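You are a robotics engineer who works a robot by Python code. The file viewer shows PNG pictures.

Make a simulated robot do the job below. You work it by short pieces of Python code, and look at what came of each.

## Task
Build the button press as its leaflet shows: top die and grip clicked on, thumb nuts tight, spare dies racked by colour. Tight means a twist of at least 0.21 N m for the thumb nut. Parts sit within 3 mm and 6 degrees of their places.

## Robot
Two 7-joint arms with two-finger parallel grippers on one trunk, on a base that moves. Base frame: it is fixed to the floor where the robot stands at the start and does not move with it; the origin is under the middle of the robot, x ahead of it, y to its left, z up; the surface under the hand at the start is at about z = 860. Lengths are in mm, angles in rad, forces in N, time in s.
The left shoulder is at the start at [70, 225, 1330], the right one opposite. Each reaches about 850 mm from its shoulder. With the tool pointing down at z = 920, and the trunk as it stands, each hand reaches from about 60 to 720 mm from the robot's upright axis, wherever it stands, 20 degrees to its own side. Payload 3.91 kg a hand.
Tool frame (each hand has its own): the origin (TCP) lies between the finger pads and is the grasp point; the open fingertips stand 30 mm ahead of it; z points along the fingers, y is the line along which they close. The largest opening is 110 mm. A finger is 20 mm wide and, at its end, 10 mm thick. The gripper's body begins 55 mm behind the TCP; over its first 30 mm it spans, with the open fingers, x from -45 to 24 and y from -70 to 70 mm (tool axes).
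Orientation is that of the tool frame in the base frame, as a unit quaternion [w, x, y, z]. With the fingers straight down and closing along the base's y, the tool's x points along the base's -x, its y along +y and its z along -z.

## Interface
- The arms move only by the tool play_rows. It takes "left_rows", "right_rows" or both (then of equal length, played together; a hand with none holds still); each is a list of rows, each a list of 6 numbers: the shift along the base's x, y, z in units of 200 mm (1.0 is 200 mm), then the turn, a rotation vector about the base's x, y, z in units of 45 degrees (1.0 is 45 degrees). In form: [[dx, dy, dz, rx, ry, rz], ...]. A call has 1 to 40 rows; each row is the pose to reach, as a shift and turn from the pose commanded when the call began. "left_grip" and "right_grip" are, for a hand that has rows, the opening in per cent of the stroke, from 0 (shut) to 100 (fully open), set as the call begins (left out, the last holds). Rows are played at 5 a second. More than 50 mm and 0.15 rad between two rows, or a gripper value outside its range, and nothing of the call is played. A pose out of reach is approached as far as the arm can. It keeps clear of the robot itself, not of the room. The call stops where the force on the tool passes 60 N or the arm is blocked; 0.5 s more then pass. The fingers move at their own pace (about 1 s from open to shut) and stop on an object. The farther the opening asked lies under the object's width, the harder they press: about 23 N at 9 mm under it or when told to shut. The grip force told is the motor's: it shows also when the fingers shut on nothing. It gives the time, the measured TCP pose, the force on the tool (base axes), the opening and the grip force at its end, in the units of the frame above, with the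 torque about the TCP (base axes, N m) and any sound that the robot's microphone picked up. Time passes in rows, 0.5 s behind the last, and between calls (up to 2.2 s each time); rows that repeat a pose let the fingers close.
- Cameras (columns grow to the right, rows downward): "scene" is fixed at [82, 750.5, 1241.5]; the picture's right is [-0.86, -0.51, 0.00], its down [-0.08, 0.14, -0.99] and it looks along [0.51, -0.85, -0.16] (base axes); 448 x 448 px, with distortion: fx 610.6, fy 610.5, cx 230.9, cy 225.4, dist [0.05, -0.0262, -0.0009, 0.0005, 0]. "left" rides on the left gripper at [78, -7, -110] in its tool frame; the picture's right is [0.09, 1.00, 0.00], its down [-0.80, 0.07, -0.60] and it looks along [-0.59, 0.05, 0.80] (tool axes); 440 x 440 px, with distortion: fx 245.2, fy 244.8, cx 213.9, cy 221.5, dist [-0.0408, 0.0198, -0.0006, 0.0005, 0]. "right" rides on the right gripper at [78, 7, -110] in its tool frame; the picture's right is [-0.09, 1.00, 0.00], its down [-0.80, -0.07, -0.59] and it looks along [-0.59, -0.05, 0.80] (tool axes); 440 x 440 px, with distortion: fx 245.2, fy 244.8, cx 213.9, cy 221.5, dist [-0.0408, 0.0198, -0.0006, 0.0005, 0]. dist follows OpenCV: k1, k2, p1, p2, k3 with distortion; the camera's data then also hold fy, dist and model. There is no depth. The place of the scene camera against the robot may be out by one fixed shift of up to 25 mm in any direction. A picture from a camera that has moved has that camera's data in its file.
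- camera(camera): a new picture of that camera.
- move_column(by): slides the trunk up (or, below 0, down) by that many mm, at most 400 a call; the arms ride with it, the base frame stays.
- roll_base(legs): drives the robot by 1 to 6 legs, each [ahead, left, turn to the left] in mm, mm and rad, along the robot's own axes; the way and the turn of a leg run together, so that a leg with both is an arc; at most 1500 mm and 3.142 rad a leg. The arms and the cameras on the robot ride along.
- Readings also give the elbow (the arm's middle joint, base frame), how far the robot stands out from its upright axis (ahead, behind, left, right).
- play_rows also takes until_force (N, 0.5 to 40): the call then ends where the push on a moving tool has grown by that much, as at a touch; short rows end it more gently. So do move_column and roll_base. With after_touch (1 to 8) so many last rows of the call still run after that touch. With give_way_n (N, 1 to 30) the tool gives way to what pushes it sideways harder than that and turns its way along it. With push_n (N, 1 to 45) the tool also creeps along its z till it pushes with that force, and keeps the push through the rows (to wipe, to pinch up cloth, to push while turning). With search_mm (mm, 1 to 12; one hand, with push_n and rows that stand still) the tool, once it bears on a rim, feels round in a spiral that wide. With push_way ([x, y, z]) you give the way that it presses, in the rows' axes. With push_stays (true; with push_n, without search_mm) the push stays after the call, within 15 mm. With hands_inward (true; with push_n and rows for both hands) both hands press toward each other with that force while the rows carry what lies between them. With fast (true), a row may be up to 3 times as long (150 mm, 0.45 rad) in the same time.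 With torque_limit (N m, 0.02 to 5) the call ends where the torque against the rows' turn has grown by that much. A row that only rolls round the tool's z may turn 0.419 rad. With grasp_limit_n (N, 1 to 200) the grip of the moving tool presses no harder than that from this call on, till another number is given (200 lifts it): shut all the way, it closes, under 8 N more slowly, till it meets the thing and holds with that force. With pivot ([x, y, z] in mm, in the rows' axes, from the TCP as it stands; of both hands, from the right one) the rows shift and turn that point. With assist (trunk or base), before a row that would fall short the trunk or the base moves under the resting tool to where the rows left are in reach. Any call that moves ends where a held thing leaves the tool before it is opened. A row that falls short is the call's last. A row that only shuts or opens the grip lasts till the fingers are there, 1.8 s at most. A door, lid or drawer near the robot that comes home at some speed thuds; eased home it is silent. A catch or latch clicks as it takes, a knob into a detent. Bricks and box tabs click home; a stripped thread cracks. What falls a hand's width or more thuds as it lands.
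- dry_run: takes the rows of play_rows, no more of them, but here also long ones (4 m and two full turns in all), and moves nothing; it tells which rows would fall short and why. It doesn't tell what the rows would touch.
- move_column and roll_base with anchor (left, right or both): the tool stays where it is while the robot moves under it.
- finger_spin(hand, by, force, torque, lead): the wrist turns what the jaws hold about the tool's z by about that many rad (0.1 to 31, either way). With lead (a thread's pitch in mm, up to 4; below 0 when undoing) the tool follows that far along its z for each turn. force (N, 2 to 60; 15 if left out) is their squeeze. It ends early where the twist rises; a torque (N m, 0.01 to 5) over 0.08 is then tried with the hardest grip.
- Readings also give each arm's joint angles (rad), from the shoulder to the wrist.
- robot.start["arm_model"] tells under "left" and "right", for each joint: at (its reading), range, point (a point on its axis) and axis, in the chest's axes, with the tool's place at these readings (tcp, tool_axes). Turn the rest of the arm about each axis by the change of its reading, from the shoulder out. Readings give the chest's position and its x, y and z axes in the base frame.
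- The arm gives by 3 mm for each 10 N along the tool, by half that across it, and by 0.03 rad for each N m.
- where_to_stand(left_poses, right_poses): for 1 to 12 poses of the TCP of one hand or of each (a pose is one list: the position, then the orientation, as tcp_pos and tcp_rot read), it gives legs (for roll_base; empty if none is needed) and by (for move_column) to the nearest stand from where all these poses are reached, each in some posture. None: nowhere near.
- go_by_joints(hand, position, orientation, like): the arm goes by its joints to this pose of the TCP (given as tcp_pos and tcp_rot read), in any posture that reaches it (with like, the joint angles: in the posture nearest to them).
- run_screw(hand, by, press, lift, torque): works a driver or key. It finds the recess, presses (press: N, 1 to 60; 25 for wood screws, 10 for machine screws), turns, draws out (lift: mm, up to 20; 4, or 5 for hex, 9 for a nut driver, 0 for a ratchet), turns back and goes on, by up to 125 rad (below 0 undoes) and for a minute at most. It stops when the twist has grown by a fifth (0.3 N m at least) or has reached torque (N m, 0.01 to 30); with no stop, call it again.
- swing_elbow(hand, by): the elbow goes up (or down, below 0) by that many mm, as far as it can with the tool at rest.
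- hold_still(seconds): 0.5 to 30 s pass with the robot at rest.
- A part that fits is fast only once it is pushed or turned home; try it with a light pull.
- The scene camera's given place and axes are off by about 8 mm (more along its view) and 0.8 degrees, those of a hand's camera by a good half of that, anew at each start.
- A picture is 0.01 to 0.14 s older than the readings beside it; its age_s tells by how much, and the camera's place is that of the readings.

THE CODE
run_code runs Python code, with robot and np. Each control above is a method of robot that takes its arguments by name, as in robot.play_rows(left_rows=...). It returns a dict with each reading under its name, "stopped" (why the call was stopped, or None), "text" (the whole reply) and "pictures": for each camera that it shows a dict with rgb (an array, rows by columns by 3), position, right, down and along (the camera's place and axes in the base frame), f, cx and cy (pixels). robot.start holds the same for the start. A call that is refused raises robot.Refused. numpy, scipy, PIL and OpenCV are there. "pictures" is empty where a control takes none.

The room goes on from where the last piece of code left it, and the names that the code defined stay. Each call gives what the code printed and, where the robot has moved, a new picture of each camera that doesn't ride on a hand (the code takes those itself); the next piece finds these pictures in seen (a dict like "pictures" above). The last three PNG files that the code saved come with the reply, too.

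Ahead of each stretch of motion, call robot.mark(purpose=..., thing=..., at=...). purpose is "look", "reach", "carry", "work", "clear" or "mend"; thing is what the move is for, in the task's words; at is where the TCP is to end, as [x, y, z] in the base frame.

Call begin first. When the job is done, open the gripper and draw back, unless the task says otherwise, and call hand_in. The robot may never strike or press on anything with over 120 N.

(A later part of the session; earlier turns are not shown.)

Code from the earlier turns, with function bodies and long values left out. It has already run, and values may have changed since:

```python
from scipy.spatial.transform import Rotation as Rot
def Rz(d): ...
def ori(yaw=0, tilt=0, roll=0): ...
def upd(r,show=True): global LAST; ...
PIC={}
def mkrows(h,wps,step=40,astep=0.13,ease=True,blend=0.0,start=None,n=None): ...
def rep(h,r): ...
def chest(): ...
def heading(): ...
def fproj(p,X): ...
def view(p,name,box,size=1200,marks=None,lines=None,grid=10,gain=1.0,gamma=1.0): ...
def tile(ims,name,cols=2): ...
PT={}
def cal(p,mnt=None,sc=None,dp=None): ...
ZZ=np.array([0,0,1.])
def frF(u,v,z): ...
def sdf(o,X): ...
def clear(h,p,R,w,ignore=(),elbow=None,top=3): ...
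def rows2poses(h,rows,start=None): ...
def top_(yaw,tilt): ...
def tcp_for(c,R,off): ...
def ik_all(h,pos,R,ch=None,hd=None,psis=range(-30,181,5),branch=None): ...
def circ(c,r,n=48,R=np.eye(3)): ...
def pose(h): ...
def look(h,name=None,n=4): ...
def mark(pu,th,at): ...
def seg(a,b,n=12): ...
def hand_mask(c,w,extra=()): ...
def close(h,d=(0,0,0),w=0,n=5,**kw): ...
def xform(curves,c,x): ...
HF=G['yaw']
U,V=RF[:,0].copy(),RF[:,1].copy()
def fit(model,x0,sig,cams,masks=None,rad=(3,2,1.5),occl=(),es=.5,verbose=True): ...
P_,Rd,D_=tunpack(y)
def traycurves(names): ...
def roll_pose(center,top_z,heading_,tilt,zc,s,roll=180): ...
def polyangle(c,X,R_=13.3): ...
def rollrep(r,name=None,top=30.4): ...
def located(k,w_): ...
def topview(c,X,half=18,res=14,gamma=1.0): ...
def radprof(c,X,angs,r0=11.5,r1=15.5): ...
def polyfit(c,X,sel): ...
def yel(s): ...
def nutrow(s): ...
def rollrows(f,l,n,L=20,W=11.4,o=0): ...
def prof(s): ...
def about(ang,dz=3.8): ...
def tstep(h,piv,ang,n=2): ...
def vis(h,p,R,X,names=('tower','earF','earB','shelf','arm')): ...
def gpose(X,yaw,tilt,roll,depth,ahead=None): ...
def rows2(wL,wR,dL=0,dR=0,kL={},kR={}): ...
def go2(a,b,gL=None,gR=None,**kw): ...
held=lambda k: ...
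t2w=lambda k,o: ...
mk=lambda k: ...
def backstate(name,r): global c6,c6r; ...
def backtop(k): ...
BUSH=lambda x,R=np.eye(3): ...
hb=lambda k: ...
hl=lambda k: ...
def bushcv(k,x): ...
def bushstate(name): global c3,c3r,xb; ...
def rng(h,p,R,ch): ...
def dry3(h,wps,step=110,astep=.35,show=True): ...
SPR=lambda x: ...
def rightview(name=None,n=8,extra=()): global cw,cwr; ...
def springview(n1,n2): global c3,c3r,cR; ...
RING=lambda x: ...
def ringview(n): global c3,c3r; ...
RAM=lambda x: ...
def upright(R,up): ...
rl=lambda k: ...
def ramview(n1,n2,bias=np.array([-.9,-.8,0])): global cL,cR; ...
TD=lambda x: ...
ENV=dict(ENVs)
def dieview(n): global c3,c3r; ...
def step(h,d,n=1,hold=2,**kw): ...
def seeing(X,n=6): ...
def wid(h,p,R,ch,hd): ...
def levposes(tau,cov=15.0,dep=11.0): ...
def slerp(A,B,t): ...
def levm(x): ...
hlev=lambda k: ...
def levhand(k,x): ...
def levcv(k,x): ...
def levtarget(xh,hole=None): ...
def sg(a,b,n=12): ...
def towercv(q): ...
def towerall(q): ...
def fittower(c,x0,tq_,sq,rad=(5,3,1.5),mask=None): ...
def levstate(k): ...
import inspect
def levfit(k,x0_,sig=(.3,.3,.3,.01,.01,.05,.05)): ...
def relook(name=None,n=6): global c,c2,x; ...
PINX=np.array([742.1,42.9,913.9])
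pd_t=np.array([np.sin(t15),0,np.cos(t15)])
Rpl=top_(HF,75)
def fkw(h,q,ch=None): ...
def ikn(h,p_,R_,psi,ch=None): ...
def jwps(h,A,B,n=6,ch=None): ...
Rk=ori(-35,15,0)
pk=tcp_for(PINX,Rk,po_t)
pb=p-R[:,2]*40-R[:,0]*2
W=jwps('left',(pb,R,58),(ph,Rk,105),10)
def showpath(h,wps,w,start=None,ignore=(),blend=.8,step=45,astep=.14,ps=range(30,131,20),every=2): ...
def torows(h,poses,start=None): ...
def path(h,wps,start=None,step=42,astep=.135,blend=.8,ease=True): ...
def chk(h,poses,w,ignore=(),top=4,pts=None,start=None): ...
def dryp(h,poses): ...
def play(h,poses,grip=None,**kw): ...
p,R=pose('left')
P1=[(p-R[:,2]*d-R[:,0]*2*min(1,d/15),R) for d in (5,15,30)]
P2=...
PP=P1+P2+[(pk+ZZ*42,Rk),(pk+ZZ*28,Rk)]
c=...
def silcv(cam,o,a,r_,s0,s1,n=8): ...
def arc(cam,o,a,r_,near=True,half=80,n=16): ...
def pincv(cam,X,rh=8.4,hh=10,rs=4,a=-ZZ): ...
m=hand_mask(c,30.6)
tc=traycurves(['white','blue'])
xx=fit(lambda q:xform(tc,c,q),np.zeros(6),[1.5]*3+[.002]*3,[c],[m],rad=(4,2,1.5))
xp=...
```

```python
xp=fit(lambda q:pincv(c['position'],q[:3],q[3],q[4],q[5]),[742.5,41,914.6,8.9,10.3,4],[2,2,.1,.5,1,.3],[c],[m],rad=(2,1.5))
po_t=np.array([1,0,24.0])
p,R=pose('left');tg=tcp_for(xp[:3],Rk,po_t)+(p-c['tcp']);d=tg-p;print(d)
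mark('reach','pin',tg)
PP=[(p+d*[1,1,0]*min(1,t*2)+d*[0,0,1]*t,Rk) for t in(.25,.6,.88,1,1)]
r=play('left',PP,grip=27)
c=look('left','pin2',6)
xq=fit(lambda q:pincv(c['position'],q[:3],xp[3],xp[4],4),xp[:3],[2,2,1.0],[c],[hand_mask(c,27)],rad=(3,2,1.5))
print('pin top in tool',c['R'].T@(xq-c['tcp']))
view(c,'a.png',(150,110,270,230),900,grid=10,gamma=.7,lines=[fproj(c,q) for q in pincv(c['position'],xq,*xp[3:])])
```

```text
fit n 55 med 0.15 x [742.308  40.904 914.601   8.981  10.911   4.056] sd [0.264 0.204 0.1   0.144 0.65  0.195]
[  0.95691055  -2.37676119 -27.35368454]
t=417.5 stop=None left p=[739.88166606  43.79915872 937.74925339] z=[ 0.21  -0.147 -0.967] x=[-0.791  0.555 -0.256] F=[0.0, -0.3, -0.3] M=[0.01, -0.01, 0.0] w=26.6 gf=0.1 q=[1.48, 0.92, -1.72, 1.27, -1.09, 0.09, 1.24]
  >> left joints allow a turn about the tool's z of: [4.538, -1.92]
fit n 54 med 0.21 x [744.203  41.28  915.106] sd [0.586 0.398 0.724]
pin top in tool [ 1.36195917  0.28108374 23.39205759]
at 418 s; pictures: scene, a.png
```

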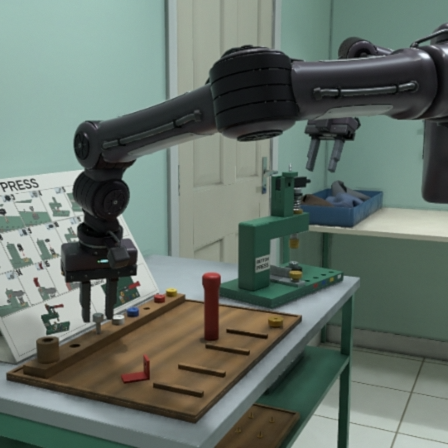

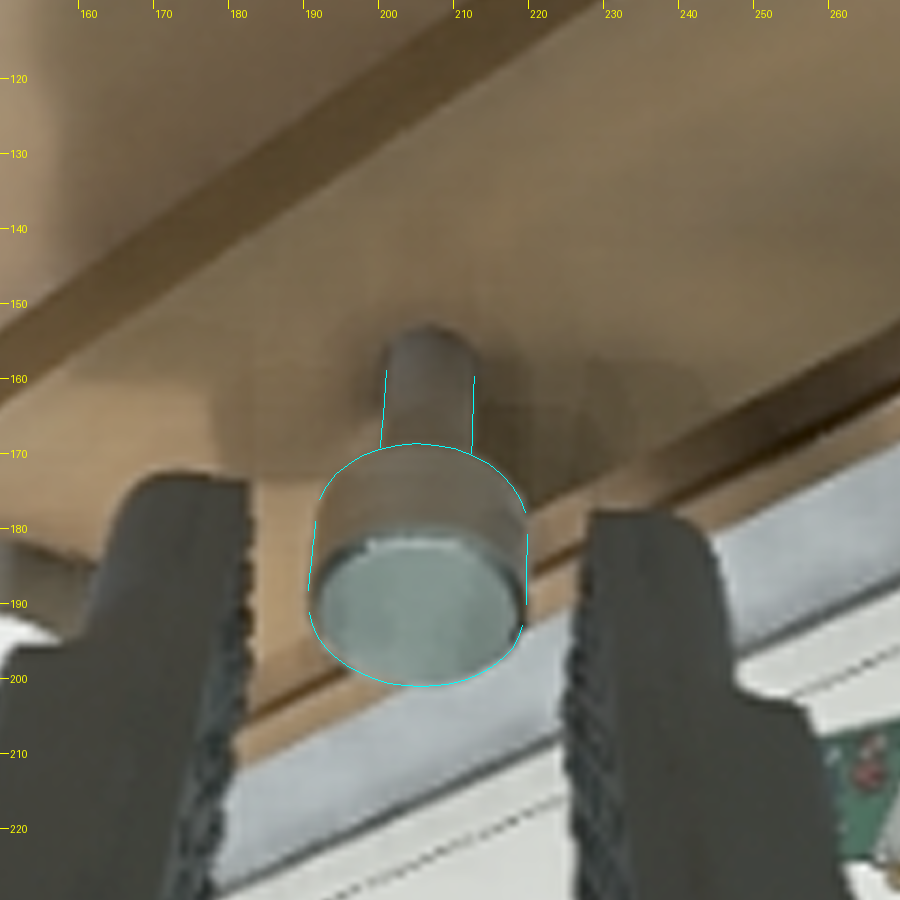

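```python
r=close('left',R[:,1]*.2,0,5)
ENV.pop('pin',None)
def pinpts(o=po_t,d=pd_t,L_=48):
    e=np.cross(d,[0,1,0]);t=np.linspace(0,2*np.pi,10,endpoint=False)
    return np.array([o+d*s+r_*(np.cos(a)*e+np.sin(a)*np.array([0,1.,0])) for s,r_ in[(0,9),(10,9),(20,4),(30,4),(40,4),(L_,4)] for a in t])
p,R=pose('left')
ppl=tcp_for(frF(-51.95,-27.6,210.9),Rpl,po_t);phv=ppl-V*50
W=jwps('left',(p+ZZ*50,R,105),(phv,Rpl,90),8)
for p_,R_ in W: print(p_.round(),R_[:,2].round(2),R_[:,0].round(2),rng('left',p_,R_,None),clear('left',p_,R_,18,top=1))
```

```text
t=419.1 stop=None left p=[740.18790513  43.80733582 938.02351035] z=[ 0.209 -0.146 -0.967] x=[-0.792  0.555 -0.255] F=[1.2, -0.3, -0.6] M=[-0.02, -0.01, -0.04] w=16.2 gf=23.5 q=[1.48, 0.92, -1.72, 1.27, -1.09, 0.09, 1.24]
  >> left joints allow a turn about the tool's z of: [4.538, -1.92]
[779. -23. 982.] [ 0.37 -0.03 -0.93] [-0.41  0.89 -0.2 ] 70..130  [(50.2, 'finger', 'leaflet')]
[ 802. -103.  987.] [ 0.55  0.   -0.83] [-0.01  1.   -0.  ] -20..140  [(38.5, 'finger', 'leaflet')]
[ 803. -190. 1001.] [ 0.71 -0.03 -0.7 ] [0.29 0.92 0.26] -20..140  [(52.2, 'finger', 'leaflet')]
[ 779. -272. 1021.] [ 0.82 -0.09 -0.56] [0.43 0.74 0.51] -10..150  [(21.1, 'body', 'arm')]
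[ 734. -340. 1045.] [ 0.9  -0.14 -0.42] [0.43 0.54 0.72] -10..150  [(0.4, 'body', 'arm')]
[ 674. -387. 1067.] [ 0.93 -0.18 -0.32] [0.36 0.35 0.87] 20..150  [(-4.1, 'body', 'shelf')]
[ 606. -411. 1086.] [ 0.95 -0.18 -0.26] [0.29 0.16 0.94] -20..10 70..80 110..110  [(-7.9, 'finger', 'tower')]
[ 538. -412. 1098.] [ 0.95 -0.15 -0.26] [ 0.26 -0.04  0.97] -20..-10 60..110  [(41.0, 'finger', 'shelf')]
at 419 s; pictures: scene
```

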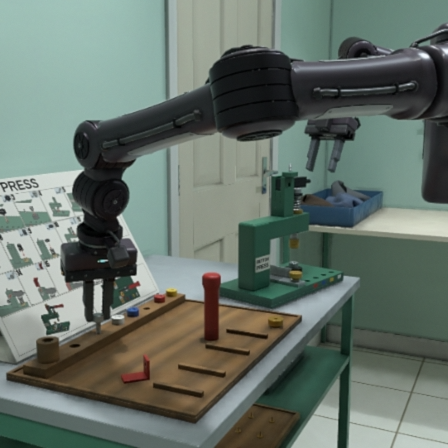

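```python
P1=[(p+ZZ*d,R) for d in (4,12,26)]
wps=[(p+ZZ*60,R),([735,-30,1025],W[0][1]),([712,-115,1050],W[1][1]),([675,-200,1068],W[2][1]),([618,-285,1084],W[3][1]),([568,-348,1094],W[4][1]),(phv-U*25-V*3,slerp(W[5][1],Rpl,.5)),(phv-V*3,Rpl)]
showpath('left',wps,17,start=P1[-1])
PP=P1+path('left',wps,start=P1[-1],blend=.6)
chk('left',PP[3:],17,start=PP[2],top=6,pts=pinpts());dryp('left',PP)
```

```text
[ 739.   22. 1006.] -20..0 90..130  [(90, -1.4, -0.2, 1.1, 209), (110, -1.1, 0.1, 1.2, 210)] [(81.9, 'finger', 'white')]
[ 736.  -15. 1019.] -20..10 90..130  [(90, -1.3, -0.3, 1.0, 197), (110, -1.1, -0.0, 1.2, 197)] [(91.3, 'finger', 'white')]
[ 728.  -57. 1033.] -20..20 90..130  [(90, -1.3, -0.4, 0.9, 190), (110, -1.1, -0.2, 1.1, 191)] [(93.7, 'body', 'grip')]
[ 715. -103. 1046.] -20..20 80..130  [(90, -1.3, -0.5, 0.8, 191), (110, -1.0, -0.3, 1.0, 191)] [(94.0, 'body', 'grip')]
[ 696. -153. 1058.] -10..-10 20..20 90..140  [(90, -1.3, -0.7, 0.8, 196), (110, -1.1, -0.5, 0.9, 197)] [(103.6, 'body', 'grip')]
[ 671. -205. 1069.] 90..150  [(90, -1.4, -0.8, 0.7, 187), (110, -1.1, -0.7, 0.9, 187)] [(90.5, 'body', 'arm')]
[ 632. -264. 1080.] 120..150  [(110, -1.4, -0.9, 1.1, 171)] [(41.9, 'finger', 'arm')]
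[ 590. -320. 1090.] -20..-20 150..150  [] [(43.2, 'finger', 'arm')]
[ 560. -359. 1095.] -20..-10 40..120  [(50, -1.1, -1.8, -0.4, 123), (70, -0.4, -1.7, -0.7, 162), (90, 0.4, -1.7, -1.1, 201), (110, 1.1, -1.8, -1.3, 198)] [(40.4, 'finger', 'shelf')]
[ 543. -382. 1097.] -20..-10 50..120  [(50, -1.2, -1.9, -0.5, 110), (70, -0.6, -1.8, -0.7, 140), (90, 0.1, -1.8, -1.0, 194), (110, 0.8, -1.9, -1.3, 194)] [(39.0, 'finger', 'shelf')]
[ 535. -412. 1098.] -20..-10 70..110  [(70, -0.7, -1.9, -0.9, 128), (90, 0.0, -1.9, -1.2, 185), (110, 0.7, -1.9, -1.6, 184)] [(43.9, 'finger', 'shelf')]
24 clear [(14.3, 'held', 'shelf', [535.0, -412.0, 1098.0]), (15.0, 'held', 'earF', [539.0, -394.0, 1098.0]), (17.3, 'held', 'tower', [539.0, -394.0, 1098.0]), (17.5, 'held', 'rail', [740.0, 44.0, 970.0]), (25.6, 'held', 'st3', [535.0, -412.0, 1098.0]), (26.0, 'held', 'lever', [539.0, -394.0, 1098.0])]
left hand would fall short: row 21, 22, 23, 24, 25, 26, 27 (row 21: the arm would meet the robot's body; short by 16.0 mm and 0.07 rad; the last pose is in reach with the trunk moved by 100.0 mm; with assist the robot looks for a place from which the rows are in reach)
at 419 s; pictures: scene
```

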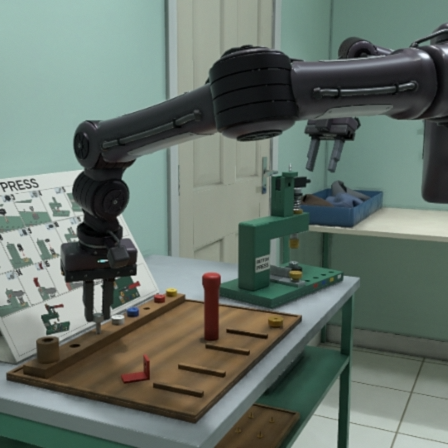

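```python
ch0=chest();print(ch0,heading())
KC=np.array([585,100,868.5]);KH=52
def best(h,p_,R_,ch):
    s=ik_all(h,p_,R_,ch,None,range(-20,151,10),'A');s=[q for q in s if q[2]>.04]
    if not s: return '-'
    b=max([q for q in s if q[0]>=30] or s,key=lambda q:q[2]);return rng(h,p_,R_,ch)+'m%.2f '%b[2]+str(b[1][4:].round(1).tolist())
NS=frF(-52,-18.5,256)
for dz in (0,60,100,150):
    ch=ch0+ZZ*dz;print('---',dz)
    print('pin hov',best('left',phv,Rpl,ch),'| pl',best('left',ppl,Rpl,ch))
    for t in (40,50,60):
        R_=top_(KH,t);R2=top_(HF,t-90)
        print('keeper',t,best('left',KC+ZZ*14-R_[:,2]*20,R_,ch),'| place L',best('left',frF(-52,-28,258)-R2[:,2]*20,R2,ch),'| R',best('right',frF(-52,-28,258)-R2[:,2]*20,R2,ch))
    for h in('left','right'): print('nut',h,[(y,rng(h,NS+ZZ*28,ori(y,0),ch)) for y in range(-180,180,45)])
```

```text
[ 181.5 -342.6 1281.2] 5.213915935690491
--- 0
pin hov -20..-10 60..110 m0.14 [0.0, -1.9, -1.2] | pl -20..0 60..120 m0.29 [-0.0, -1.7, -1.3]
keeper 40 -20..10 30..120 m0.51 [-1.0, -1.2, -0.6] | place L - | R -
keeper 50 -20..0 40..130 m0.51 [-0.9, -1.2, -0.1] | place L 140..140 m0.04 [0.6, 1.9, 1.2] | R -
keeper 60 -20..-20 30..60 110..120 m0.29 [0.7, -1.5, -1.4] | place L 130..130 m0.06 [1.2, 1.9, 1.7] | R 150..150 m0.14 [-1.1, 1.3, -0.3]
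nut left [(-180, '140..150 '), (-135, '140..150 '), (-90, '140..150 '), (-45, '140..150 '), (0, '-'), (45, '140..150 '), (90, '140..150 '), (135, '140..150 ')]
nut right [(-180, '130..150 '), (-135, '130..150 '), (-90, '130..150 '), (-45, '130..150 '), (0, '-'), (45, '130..150 '), (90, '130..150 '), (135, '130..150 ')]
--- 60
pin hov -20..0 70..120 m0.16 [0.2, -1.8, -1.1] | pl -20..10 80..120 m0.31 [0.1, -1.7, -1.2]
keeper 40 -20..-10 20..130 m0.65 [-0.7, -1.0, -0.3] | place L - | R -
keeper 50 -20..-20 20..140 m0.67 [0.8, -1.2, -2.1] | place L - | R 150..150 m0.11 [-1.4, 1.3, -0.5]
keeper 60 20..140 m0.42 [0.8, -1.4, -1.4] | place L - | R 140..150 m0.22 [-1.2, 1.1, -0.3]
nut left [(-180, '130..150 '), (-135, '130..150 '), (-90, '130..150 '), (-45, '130..150 '), (0, '-'), (45, '130..150 '), (90, '130..150 '), (135, '130..150 ')]
nut right [(-180, '120..150 '), (-135, '120..150 '), (-90, '120..150 '), (-45, '120..150 '), (0, '-'), (45, '120..150 '), (90, '120..150 '), (135, '120..150 ')]
--- 100
pin hov -20..10 80..110 m0.18 [0.0, -1.8, -0.9] | pl -20..0 80..110 m0.32 [-0.2, -1.7, -0.8]
keeper 40 -20..-20 10..130 m0.75 [-0.5, -1.0, -0.5] | place L - | R -
keeper 50 10..140 m0.79 [0.7, -1.1, -1.8] | place L - | R 150..150 m0.12 [-1.1, 1.2, -0.3]
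keeper 60 10..150 m0.49 [0.7, -1.4, -1.3] | place L - | R 130..150 m0.25 [-1.1, 1.0, -0.2]
nut left [(-180, '130..150 '), (-135, '130..150 '), (-90, '130..150 '), (-45, '130..150 '), (0, '-'), (45, '130..150 '), (90, '130..150 '), (135, '130..150 ')]
nut right [(-180, '120..150 '), (-135, '120..150 '), (-90, '120..150 '), (-45, '120..150 '), (0, '-'), (45, '120..150 '), (90, '120..150 '), (135, '120..150 ')]
--- 150
pin hov -20..-10 80..110 m0.21 [-0.2, -1.8, -0.7] | pl -20..-10 100..110 m0.31 [-0.8, -1.7, -0.3]
keeper 40 10..140 m0.91 [0.3, -1.0, -1.9] | place L - | R -
keeper 50 0..140 m0.89 [0.5, -1.1, -1.4] | place L - | R 140..150 m0.09 [-1.0, 1.2, -0.3]
keeper 60 0..150 m0.60 [0.9, -1.2, -1.5] | place L - | R 130..140 m0.23 [-1.1, 0.9, -0.2]
nut left [(-180, '120..150 '), (-135, '120..150 '), (-90, '120..150 '), (-45, '120..150 '), (0, '120..120 '), (45, '120..150 '), (90, '120..150 '), (135, '120..150 ')]
nut right [(-180, '110..140 '), (-135, '110..140 '), (-90, '110..140 '), (-45, '110..140 '), (0, '110..110 '), (45, '110..140 '), (90, '110..140 '), (135, '110..140 ')]
at 419 s; pictures: none, as the robot has not moved
```

```python
def best(h,p_,R_,ch,full=False):
    s=ik_all(h,p_,R_,ch,None,range(-20,171,10),'A');s=[q for q in s if q[2]>.04]
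    if not s: return '-'
    b=max([q for q in s if q[0]>=30] or s,key=lambda q:q[2]);return rng(h,p_,R_,ch)+'m%.2f '%b[2]+str(b[1][0 if full else 4:].round(1).tolist())
LY=Rz(heading())@[0,1,0]
for dz in (100,150):
  for dy in (0,-70,-140):
    ch=ch0+ZZ*dz+LY*dy;print('---',dz,dy)
    print('pin hov',best('left',phv,Rpl,ch),'| pl',best('left',ppl,Rpl,ch))
    for t in (70,):
        R_=top_(KH,t);R2=top_(HF,t-90)
        print('keeper',t,best('left',KC+ZZ*22-R_[:,2]*25,R_,ch),'| place L',best('left',frF(-52,-20,250)-R2[:,2]*25,R2,ch,True),'| hov',best('left',frF(-52,-20,290)-R2[:,2]*25,R2,ch,True))
    print('nut L',best('left',NS+ZZ*28,ori(180,0),ch,True),'R',best('right',NS+ZZ*28,ori(180,0),ch,True))
```

```text
--- 100 0
pin hov -20..10 80..110 m0.18 [0.0, -1.8, -0.9] | pl -20..0 80..110 m0.32 [-0.2, -1.7, -0.8]
keeper 70 0..60 m0.34 [1.1, -0.4, -2.6] | place L - | hov -
nut L 130..150 m0.19 [2.1, -0.2, -2.0, 1.4, -1.1, 0.6, -0.0] R 120..150 m0.33 [2.2, 0.5, -2.2, 2.0, -1.1, 0.4, -0.1]
--- 100 -70
pin hov -20..10 80..110 m0.16 [-0.4, -1.9, -0.6] | pl -20..0 90..120 m0.28 [-0.8, -1.7, -0.4]
keeper 70 10..130 m0.45 [0.9, -0.4, -2.5] | place L 150..150 m0.19 [2.0, -0.2, -2.2, 1.2, -1.2, 1.0, -0.5] | hov 150..150 m0.16 [2.2, -0.2, -2.3, 1.3, -0.9, 1.2, -0.3]
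nut L 120..150 m0.39 [2.1, -0.0, -2.1, 1.7, -1.0, 0.5, 0.0] R 120..150 m0.36 [2.3, 0.3, -2.2, 1.9, -1.0, 0.5, 0.1]
--- 100 -140
pin hov -20..0 90..110 m0.14 [-0.5, -1.9, -0.3] | pl -20..0 100..120 m0.26 [-1.0, -1.7, -0.1]
keeper 70 -20..-20 10..140 m0.64 [0.8, -0.4, -2.3] | place L 140..150 m0.28 [2.1, -0.0, -2.3, 1.5, -1.1, 0.9, -0.4] | hov 140..150 m0.31 [2.2, -0.0, -2.2, 1.5, -1.2, 1.0, -0.5]
nut L 120..150 m0.42 [2.2, 0.2, -2.1, 1.8, -1.0, 0.5, -0.0] R 120..150 m0.46 [2.2, 0.1, -2.1, 1.7, -1.0, 0.5, 0.2]
--- 150 0
pin hov -20..-10 80..110 m0.21 [-0.2, -1.8, -0.7] | pl -20..-10 100..110 m0.31 [-0.8, -1.7, -0.3]
keeper 70 -10..150 m0.36 [1.1, -0.3, -2.5] | place L - | hov -
nut L 120..150 m0.20 [1.9, -0.2, -1.9, 1.3, -1.2, 0.4, -0.1] R 110..140 m0.36 [2.1, 0.5, -2.2, 2.0, -1.1, 0.3, -0.1]
--- 150 -70
pin hov -20..-20 90..110 m0.15 [-0.6, -1.9, -0.3] | pl -20..-10 100..120 m0.27 [-0.6, -1.7, -0.3]
keeper 70 0..150 m0.54 [0.9, -0.3, -2.4] | place L 140..150 m0.17 [2.0, -0.2, -2.3, 1.2, -1.1, 0.9, -0.4] | hov 150..150 m0.18 [2.0, -0.2, -2.2, 1.2, -1.2, 1.0, -0.4]
nut L 120..150 m0.36 [2.1, -0.0, -2.1, 1.6, -1.0, 0.4, 0.0] R 110..150 m0.38 [2.0, 0.3, -2.1, 1.9, -1.1, 0.3, 0.0]
--- 150 -140
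pin hov -20..-20 100..110 m0.10 [-0.7, -1.9, -0.1] | pl -20..-20 40..50 110..120 m0.18 [-1.2, -1.8, 0.2]
keeper 70 -20..-20 10..150 m0.67 [0.8, -0.2, -2.3] | place L 130..150 m0.25 [1.9, 0.0, -2.2, 1.4, -1.2, 0.8, -0.5] | hov 140..150 m0.27 [2.1, -0.0, -2.3, 1.5, -1.0, 0.9, -0.4]
nut L 120..150 m0.36 [2.0, 0.2, -2.1, 1.8, -1.1, 0.3, -0.1] R 120..150 m0.40 [2.1, 0.0, -2.2, 1.7, -0.9, 0.4, 0.2]
at 419 s; pictures: none, as the robot has not moved
```

```python
KP=np.array([[585,100,868],[585,100,896],[604,144,868],[622,129,868.]])
print(seeing(KP,8))
ims=[]
for d_,k in seeing(KP,6):
    cc=cal(PIC[k]);uv=fproj(cc,KP);ct=uv.mean(0);hw=max(np.ptp(uv,axis=0))*.8+8
    ims.append(view(cc,None,(ct[0]-hw,ct[1]-hw,ct[0]+hw,ct[1]+hw),620,grid=20,gamma=.8))
tile(ims,'a.png',3)
```

```text
[(268, 'L55'), (269, 'L57'), (270, 'g_tdie'), (272, 'L56'), (381, 'L2'), (562, 'L1'), (678, 'L0'), (882, 'R31')]
at 419 s; pictures: a.png
```

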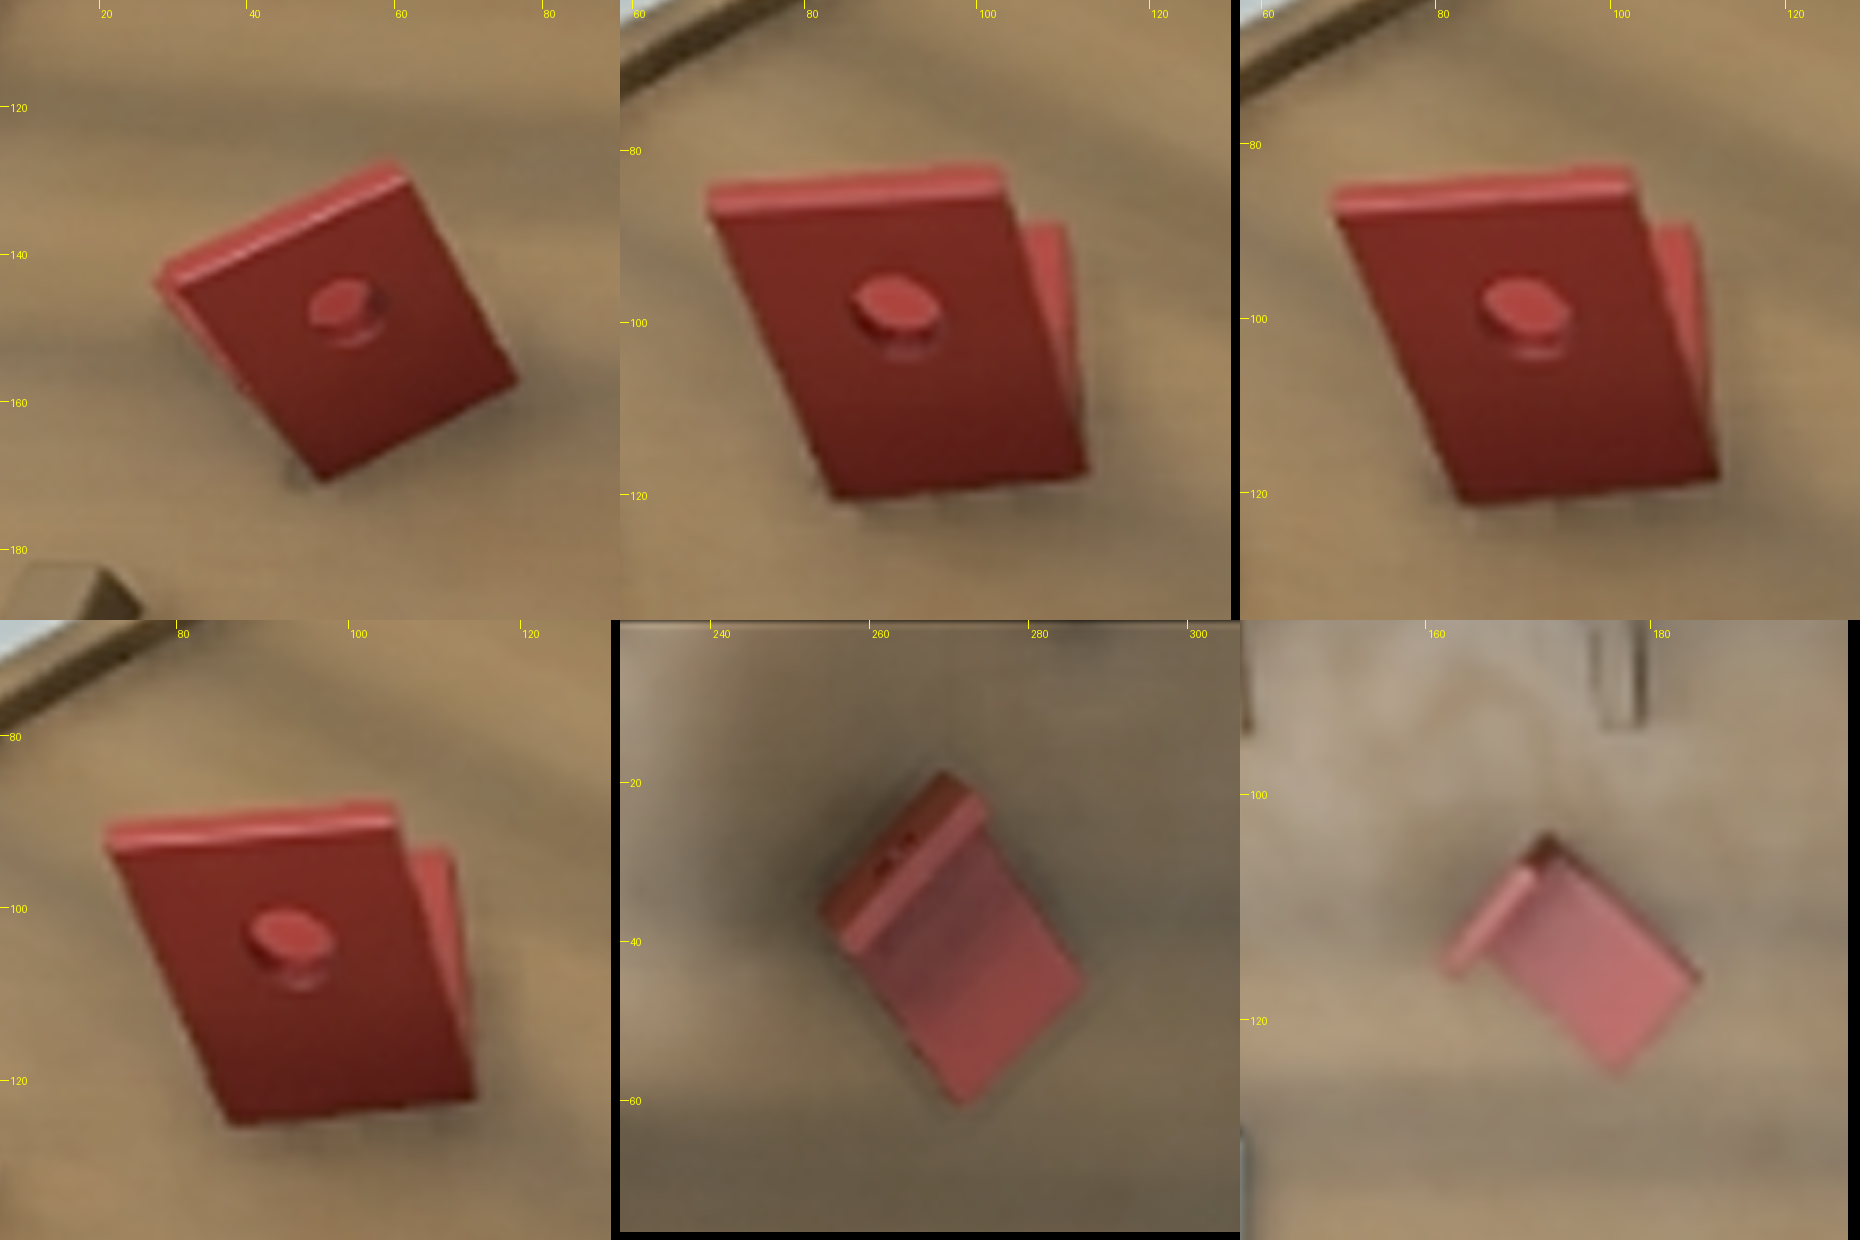

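```python
def kframe(o,hd): 
    L_=np.array([np.cos(hd),np.sin(hd),0]);return np.array(o,float),L_,np.cross(ZZ,L_),ZZ
def kedges(o,L_,W_,S_,g):
    """all edges with the normals of their two faces; o: outer corner edge's middle; g=(w,Ll,Hs,t,hole s,hole r)"""
    w,Ll,Hs,t,hs,hr=g;P=lambda l,y,s:o+L_*l+W_*y+S_*s;h=w/2;E=[]
    prof=[(0,0),(Ll,0),(Ll,t),(t,t),(t,Hs),(0,Hs)];nr=[-S_,L_,S_,L_,S_,-L_]
    for i in range(6):
        a,b=prof[i],prof[(i+1)%6]
        if i!=3: E.append((seg(P(a[0],-h+1,a[1]),P(a[0],h-1,a[1]),12),nr[i-1],nr[i]))
        n=max(3,int(np.hypot(b[0]-a[0],b[1]-a[1])/2))
        if n>3:
            for s in(-1,1): E.append((seg(P(a[0],s*h,a[1]),P(b[0],s*h,b[1]),14)[1:-1],nr[i],W_*s))
    E.append((circ(P(0,0,hs),hr,20,np.c_[W_,S_,L_]),-L_,-L_));E.append((circ(P(t,0,hs),hr,20,np.c_[W_,S_,L_]),L_,L_))
    return E
def kvis(cam,o,L_,W_,S_,g):
    """index lists of the points that the camera sees"""
    w,Ll,Hs,t=g[:4];A=np.c_[L_,W_,S_];out=[]
    for k,(X,n1,n2) in enumerate(kedges(o,L_,W_,S_,g)):
        d=cam-X.mean(0);d/=np.linalg.norm(d)
        if max(d@n1,d@n2)<.08: continue
        Q=(X[:,None,:]+d*np.linspace(.8,70,140)[None,:,None]-o)@A
        ins=(np.abs(Q[...,1])<w/2-.1)&(((Q[...,0]>.1)&(Q[...,0]<Ll)&(Q[...,2]>.1)&(Q[...,2]<t-.1))|((Q[...,0]>.1)&(Q[...,0]<t-.1)&(Q[...,2]>0)&(Q[...,2]<Hs-.1)))
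        ok=np.where(~ins.any(1))[0]
        if len(ok)>=4 and (np.diff(ok)==1).all(): out.append((k,ok))
    return out
def kcv(vis,*a):
    E=kedges(*a);return [E[k][0][i] for k,i in vis]
g0=np.array([24,42,31,3.2,20,3.6]);res=[];ims=[]
for k in('L55','L57','L2','L1'):
    cc=cal(PIC[k]);x0=np.r_[586,104,866,np.radians(50),g0]
    for it,rad in enumerate([(7,5),(3,2),(1.5,)]):
        vis=kvis(cc['position'],*kframe(x0[:3],x0[3]),x0[4:])
        x0=fit(lambda q:kcv(vis,*kframe(q[:3],q[3]),q[4:]),x0,[4,4,.2,.1]+[[.3,.3,.3,.05,.3,.1],[1,2,2,.3,1.5,.3],[1,2,2,.3,1.5,.3]][it],[cc],None,rad=rad,verbose=it==2)
    uv=fproj(cc,KP);ct=uv.mean(0);hw=max(np.ptp(uv,axis=0))*.8+8
    ims.append(view(cc,None,(ct[0]-hw,ct[1]-hw,ct[0]+hw,ct[1]+hw),470,grid=20,gamma=.8,lines=[fproj(cc,q) for q in kcv(vis,*kframe(x0[:3],x0[3]),x0[4:])]))
tile(ims,'a.png',4)
for t in (55,60,65,70):
    R_=top_(KH,t);R2=top_(HF,t-90)
    print('keeper R',t,best('right',KC+ZZ*18-R_[:,2]*25,R_,ch0,True),[('dz',dz,best('right',frF(-52,-20,250)-R2[:,2]*25,R2,ch0+ZZ*dz,True)) for dz in (100,150)])
```

```text
fit n 98 med 0.2 x [591.316 107.341 865.977   0.861  23.791  38.585  28.957   3.355  17.941   3.815] sd [0.298 0.285 0.199 0.016 0.284 0.592 0.316 0.259 0.398 0.196]
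fit n 89 med 0.29 x [589.965 107.91  865.967   1.008  23.488  41.988  28.418   2.942  19.562   2.873] sd [0.282 0.48  0.199 0.012 0.299 2.    0.378 0.29  0.402 0.161]
fit n 97 med 0.17 x [589.455 107.523 865.996   0.883  23.856  41.899  28.431   3.373  23.264   3.461] sd [0.193 0.246 0.2   0.014 0.335 2.    1.418 0.245 1.261 0.281]
fit n 87 med 0.23 x [590.891 107.459 865.995   0.869  23.507  38.078  31.348   2.969  20.      3.6  ] sd [0.772 0.441 0.2   0.032 0.66  0.708 1.995 0.281 1.5   0.3  ]
keeper R 55 - [('dz', 100, '140..150 m0.09 [2.0, 0.3, -2.3, 1.4, -1.4, 1.0, -0.5]'), ('dz', 150, '140..150 m0.20 [1.9, 0.3, -2.3, 1.4, -1.3, 1.0, -0.4]')]
keeper R 60 - [('dz', 100, '140..150 m0.26 [2.1, 0.3, -2.3, 1.5, -1.2, 1.0, -0.3]'), ('dz', 150, '130..140 m0.24 [2.0, 0.3, -2.3, 1.5, -1.1, 0.9, -0.3]')]
keeper R 65 - [('dz', 100, '130..150 m0.24 [2.1, 0.4, -2.3, 1.6, -1.1, 0.9, -0.2]'), ('dz', 150, '130..140 m0.22 [2.0, 0.4, -2.4, 1.6, -1.0, 0.8, -0.2]')]
keeper R 70 - [('dz', 100, '130..140 m0.23 [2.2, 0.4, -2.3, 1.7, -1.0, 0.8, -0.1]'), ('dz', 150, '120..140 m0.29 [1.9, 0.4, -2.2, 1.6, -1.2, 0.6, -0.2]')]
at 419 s; pictures: a.png
```

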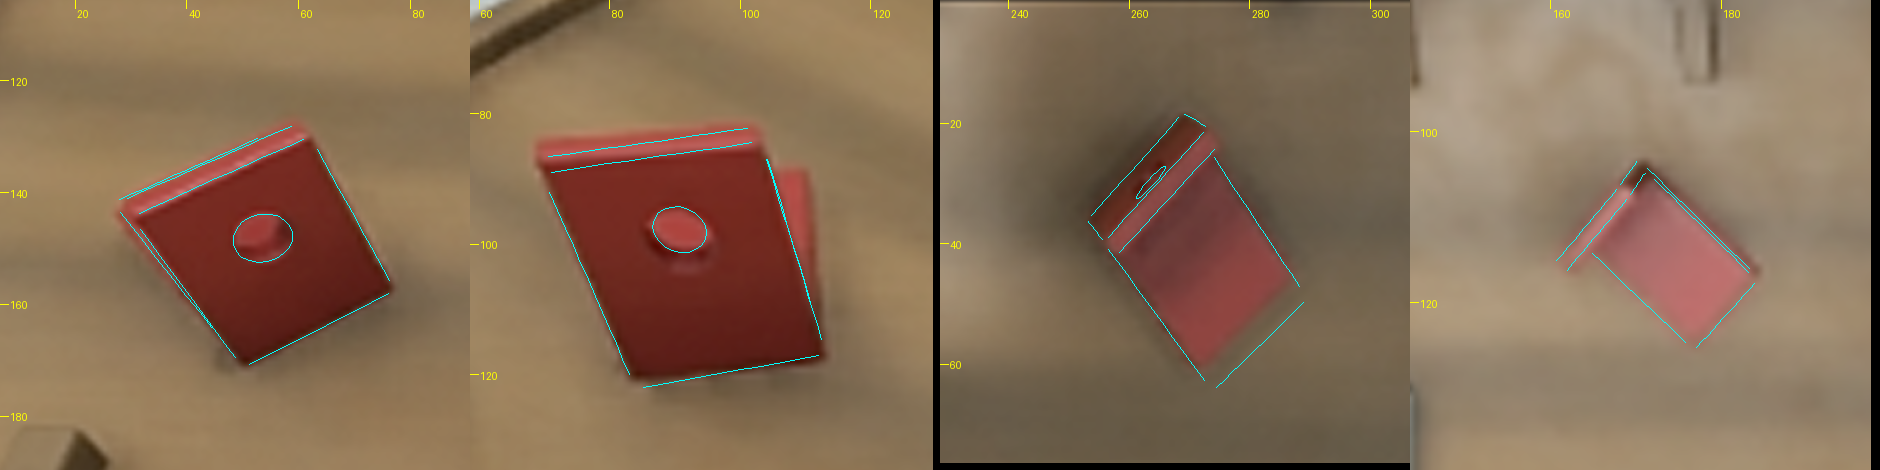

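```python
print(ENV['table']);LX=Rz(heading())@[1,0,0]
KO=np.array([590.5,107.4,866]);KH=49.7
phv=ppl-V*45
def mg(h,p_,R_,ch):
    s=[q for q in ik_all(h,p_,R_,ch,None,range(30,161,10),'A')];return round(max([q[2] for q in s]+[0]),2)
Rk1=top_(KH,68);Rk2=top_(HF,-22)
T_={'pinh':(phv,Rpl),'pin':(ppl,Rpl),'kpick':(KO+ZZ*19-Rk1[:,2]*25,Rk1),'kpl':(frF(-52,-20,250)-Rk2[:,2]*25,Rk2),'khov':(frF(-52,-20,295)-Rk2[:,2]*25,Rk2),'nut':(NS+ZZ*28,ori(180,0)),'white':(np.array([735,-18,915.]),top_(25,25)),'rackR':(frF(-28,-62,45),top_(HF,25)),'rackW':(frF(74,-62,45),top_(HF,25))}
for dz in (60,100):
  for dx in (0,-35):
    for dy in (-100,-150,-200):
        ch=ch0+ZZ*dz+LY*dy+LX*dx;print(dz,dx,dy,{k:mg('left',*v,ch) for k,v in T_.items()})
```

```text
('b', array([ 790., -170.,  840.]), array([[ 0.99433794, -0.10626407,  0.        ],
       [ 0.10626407,  0.99433794,  0.        ],
       [ 0.        ,  0.        ,  1.        ]]), array([320., 420.,  20.]))
60 0 -100 {'pinh': 0.15, 'pin': 0.25, 'kpick': 0.62, 'kpl': 0.21, 'khov': 0.21, 'nut': 0.4, 'white': 0.72, 'rackR': 0.5, 'rackW': 0.43}
60 0 -150 {'pinh': 0.08, 'pin': 0.18, 'kpick': 0.74, 'kpl': 0.24, 'khov': 0.21, 'nut': 0.44, 'white': 0.71, 'rackR': 0.53, 'rackW': 0.42}
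60 0 -200 {'pinh': 0.01, 'pin': 0.09, 'kpick': 0.81, 'kpl': 0.26, 'khov': 0.13, 'nut': 0.36, 'white': 0.72, 'rackR': 0.46, 'rackW': 0.42}
60 -35 -100 {'pinh': 0.23, 'pin': 0, 'kpick': 0.63, 'kpl': 0, 'khov': 0, 'nut': 0.35, 'white': 0.8, 'rackR': 0.57, 'rackW': 0.43}
60 -35 -150 {'pinh': 0.14, 'pin': 0.04, 'kpick': 0.76, 'kpl': 0.18, 'khov': 0, 'nut': 0.39, 'white': 0.74, 'rackR': 0.53, 'rackW': 0.55}
60 -35 -200 {'pinh': 0.06, 'pin': 0.19, 'kpick': 0.89, 'kpl': 0.11, 'khov': 0.13, 'nut': 0.36, 'white': 0.7, 'rackR': 0.54, 'rackW': 0.53}
100 0 -100 {'pinh': 0.16, 'pin': 0.3, 'kpick': 0.62, 'kpl': 0.25, 'khov': 0.22, 'nut': 0.46, 'white': 0.79, 'rackR': 0.72, 'rackW': 0.5}
100 0 -150 {'pinh': 0.14, 'pin': 0.25, 'kpick': 0.72, 'kpl': 0.28, 'khov': 0.22, 'nut': 0.4, 'white': 0.79, 'rackR': 0.64, 'rackW': 0.63}
100 0 -200 {'pinh': 0.1, 'pin': 0.2, 'kpick': 0.85, 'kpl': 0.22, 'khov': 0.26, 'nut': 0.32, 'white': 0.8, 'rackR': 0.56, 'rackW': 0.68}
100 -35 -100 {'pinh': 0.27, 'pin': 0.31, 'kpick': 0.63, 'kpl': 0.14, 'khov': 0, 'nut': 0.41, 'white': 0.84, 'rackR': 0.72, 'rackW': 0.46}
100 -35 -150 {'pinh': 0.21, 'pin': 0.13, 'kpick': 0.79, 'kpl': 0.13, 'khov': 0.19, 'nut': 0.4, 'white': 0.82, 'rackR': 0.72, 'rackW': 0.61}
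100 -35 -200 {'pinh': 0.16, 'pin': 0.24, 'kpick': 0.88, 'kpl': 0.19, 'khov': 0.12, 'nut': 0.32, 'white': 0.77, 'rackR': 0.65, 'rackW': 0.73}
at 419 s; pictures: none, as the robot has not moved
```

```python
SH=ZZ*100+LY*(-120);chN=ch0+SH
p,R=pose('left');ps_=p+ZZ*26+SH
W=jwps('left',(ps_,R,105),(phv,Rpl,100),8,ch=chN)
wpin=[([738,-130,1068],W[0][1]),([715,-175,1074],W[1][1]),([680,-225,1080],W[2][1]),([628,-290,1088],W[3][1]),([578,-348,1094],W[4][1]),(phv-U*28-V*3,slerp(W[5][1],Rpl,.5)),(phv,Rpl)]
for p_,R_ in wpin: print(np.round(p_),R_[:,2].round(2),R_[:,0].round(2),best('left',np.array(p_,float),R_,chN,True))
eq=lambda w:[(np.array(p_,float)-SH,R_) for p_,R_ in w]
def dryl(h,wps,show=300):
    rows=torows(h,wps);t=robot.dry_run(**{h+'_rows':rows})['text'];print(len(rows),t[:show]);return t.startswith('every')
dryl('left',[(p+ZZ*26,R)]+eq(wpin+[(ppl,Rpl),(phv,Rpl)]))
```

```text
[ 738 -130 1068] [ 0.26  0.03 -0.96] [-0.54  0.83 -0.12] -20..10 90..130 m0.46 [1.8, 0.8, -2.1, 1.6, -1.0, -0.0, 1.2]
[ 715 -175 1074] [ 0.37  0.15 -0.92] [-0.23  0.97  0.07] -10..30 90..130 m0.42 [1.8, 0.8, -2.1, 1.8, -1.1, -0.3, 1.1]
[ 680 -225 1080] [ 0.51  0.21 -0.84] [0.07 0.96 0.28] 10..10 40..40 100..140 m0.33 [1.8, 0.7, -2.1, 2.0, -1.1, -0.6, 1.0]
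[ 628 -290 1088] [ 0.65  0.21 -0.73] [0.3  0.82 0.49] 130..150 m0.23 [2.0, 0.3, -2.3, 2.2, -1.2, -0.7, 1.3]
[ 578 -348 1094] [ 0.77  0.15 -0.62] [0.42 0.61 0.67] -20..-20 40..50 90..100 m0.22 [0.4, 0.5, -0.9, 2.3, -1.2, -1.8, -0.3]
[ 545. -385. 1098.] [ 0.93 -0.04 -0.37] [0.37 0.16 0.91] -20..-10 70..110 m0.16 [1.2, 0.5, -1.9, 2.3, -1.0, -1.8, -0.2]
[ 543. -413. 1098.] [ 0.95 -0.15 -0.26] [ 0.26 -0.04  0.97] -20..0 90..110 m0.17 [1.6, 0.2, -2.4, 2.3, -0.4, -1.8, -0.4]
10 left hand would fall short: row 7, 8, 9, 10 (row 7: the arm would meet the robot's body; short by 45.0 mm and 0.559 rad; another posture of the arm reaches the last pose; with assist the robot looks for a place from which the rows are in reach)
at 419 s; pictures: scene
```

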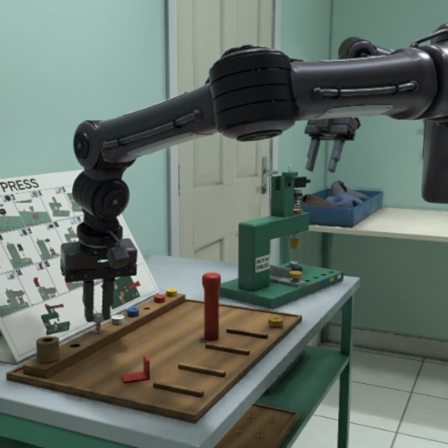

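```python
I_=np.array([665,-235,1085.]);print(best('left',I_,Rpl,chN,True))
for psi in (80,100):
    W=jwps('left',(ps_,R,100),(I_,Rpl,psi),6,ch=chN)
    for p_,R_ in W: print(np.round(p_),R_[:,2].round(2),R_[:,0].round(2),best('left',p_,R_,chN,True),clear('left',p_,R_,17,top=1))
    wpin=W+[([575,-335,1096],Rpl),(phv-U*28-V*3,Rpl),(phv,Rpl)]
    dryl('left',[(p+ZZ*26,R)]+eq(wpin+[(ppl,Rpl),(phv,Rpl)]))
```

```text
10..110 m0.39 [1.2, 1.1, -2.2, 2.1, 0.9, -0.6, -2.1]
[ 767. -121. 1024.] [ 0.39 -0.21 -0.9 ] [-0.27  0.91 -0.32] -10..-10 40..130 m0.70 [1.5, 0.9, -1.8, 1.4, -0.8, 0.0, 0.7] [(89.5, 'finger', 'leaflet')]
[ 768. -170. 1005.] [ 0.55 -0.28 -0.79] [ 0.27  0.95 -0.15] -20..130 m0.93 [1.2, 1.0, -1.6, 1.5, -0.5, -0.1, 0.1] [(75.7, 'finger', 'red')]
[ 755. -212. 1007.] [ 0.69 -0.34 -0.64] [0.58 0.79 0.21] -20..120 m0.85 [0.3, 0.8, -0.5, 1.7, -0.6, -0.4, -0.9] [(73.1, 'body', 'arm')]
[ 732. -240. 1026.] [ 0.8  -0.34 -0.49] [0.59 0.55 0.59] -20..120 m0.70 [-0.0, 0.4, -0.1, 1.8, -0.6, -0.5, -1.8] [(43.7, 'body', 'arm')]
[ 702. -248. 1055.] [ 0.89 -0.28 -0.35] [0.42 0.27 0.87] -20..110 m0.53 [0.8, 1.1, -1.6, 2.0, 0.4, -0.4, -1.6] [(40.6, 'body', 'arm')]
[ 665. -235. 1085.] [ 0.95 -0.15 -0.26] [ 0.26 -0.04  0.97] 10..110 m0.39 [1.2, 1.1, -2.2, 2.1, 0.9, -0.6, -2.1] [(65.6, 'finger', 'arm')]
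12 left hand would fall short: row 9, 10, 11, 12 (row 9: joint 5, 7 at its end (1 is at the shoulder); short by 26.0 mm and 0.0 rad; another posture of the arm reaches the last pose; with assist the robot looks for a place from which the rows are in reach)
[ 782. -107. 1039.] [ 0.43 -0.14 -0.89] [-0.26  0.93 -0.27] -20..130 m0.68 [1.5, 0.9, -1.8, 1.4, -0.8, -0.0, 0.7] [(82.2, 'finger', 'leaflet')]
[ 791. -150. 1026.] [ 0.6  -0.18 -0.78] [ 0.26  0.96 -0.02] -20..130 m0.92 [1.3, 1.0, -1.6, 1.5, -0.6, -0.2, 0.0] [(70.2, 'finger', 'leaflet')]
[ 779. -196. 1027.] [ 0.74 -0.25 -0.63] [0.55 0.76 0.34] -20..120 m0.86 [0.4, 0.8, -0.6, 1.7, -0.6, -0.4, -1.0] [(88.5, 'finger', 'leaflet')]
[ 750. -231. 1041.] [ 0.83 -0.29 -0.47] [0.55 0.49 0.67] -20..120 m0.70 [-0.0, 0.4, -0.1, 1.8, -0.5, -0.5, -1.9] [(56.6, 'body', 'arm')]
[ 710. -246. 1063.] [ 0.9  -0.26 -0.34] [0.4  0.22 0.89] -20..110 m0.53 [0.8, 1.1, -1.6, 2.0, 0.4, -0.4, -1.7] [(45.6, 'body', 'arm')]
[ 665. -235. 1085.] [ 0.95 -0.15 -0.26] [ 0.26 -0.04  0.97] 10..110 m0.39 [1.2, 1.1, -2.2, 2.1, 0.9, -0.6, -2.1] [(65.6, 'finger', 'arm')]
12 left hand would fall short: row 9, 10, 11, 12 (row 9: joint 5, 7 at its end (1 is at the shoulder); short by 24.0 mm and 0.0 rad; another posture of the arm reaches the last pose; with assist the robot looks for a place from which the rows are in reach)
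at 419 s; pictures: scene
```

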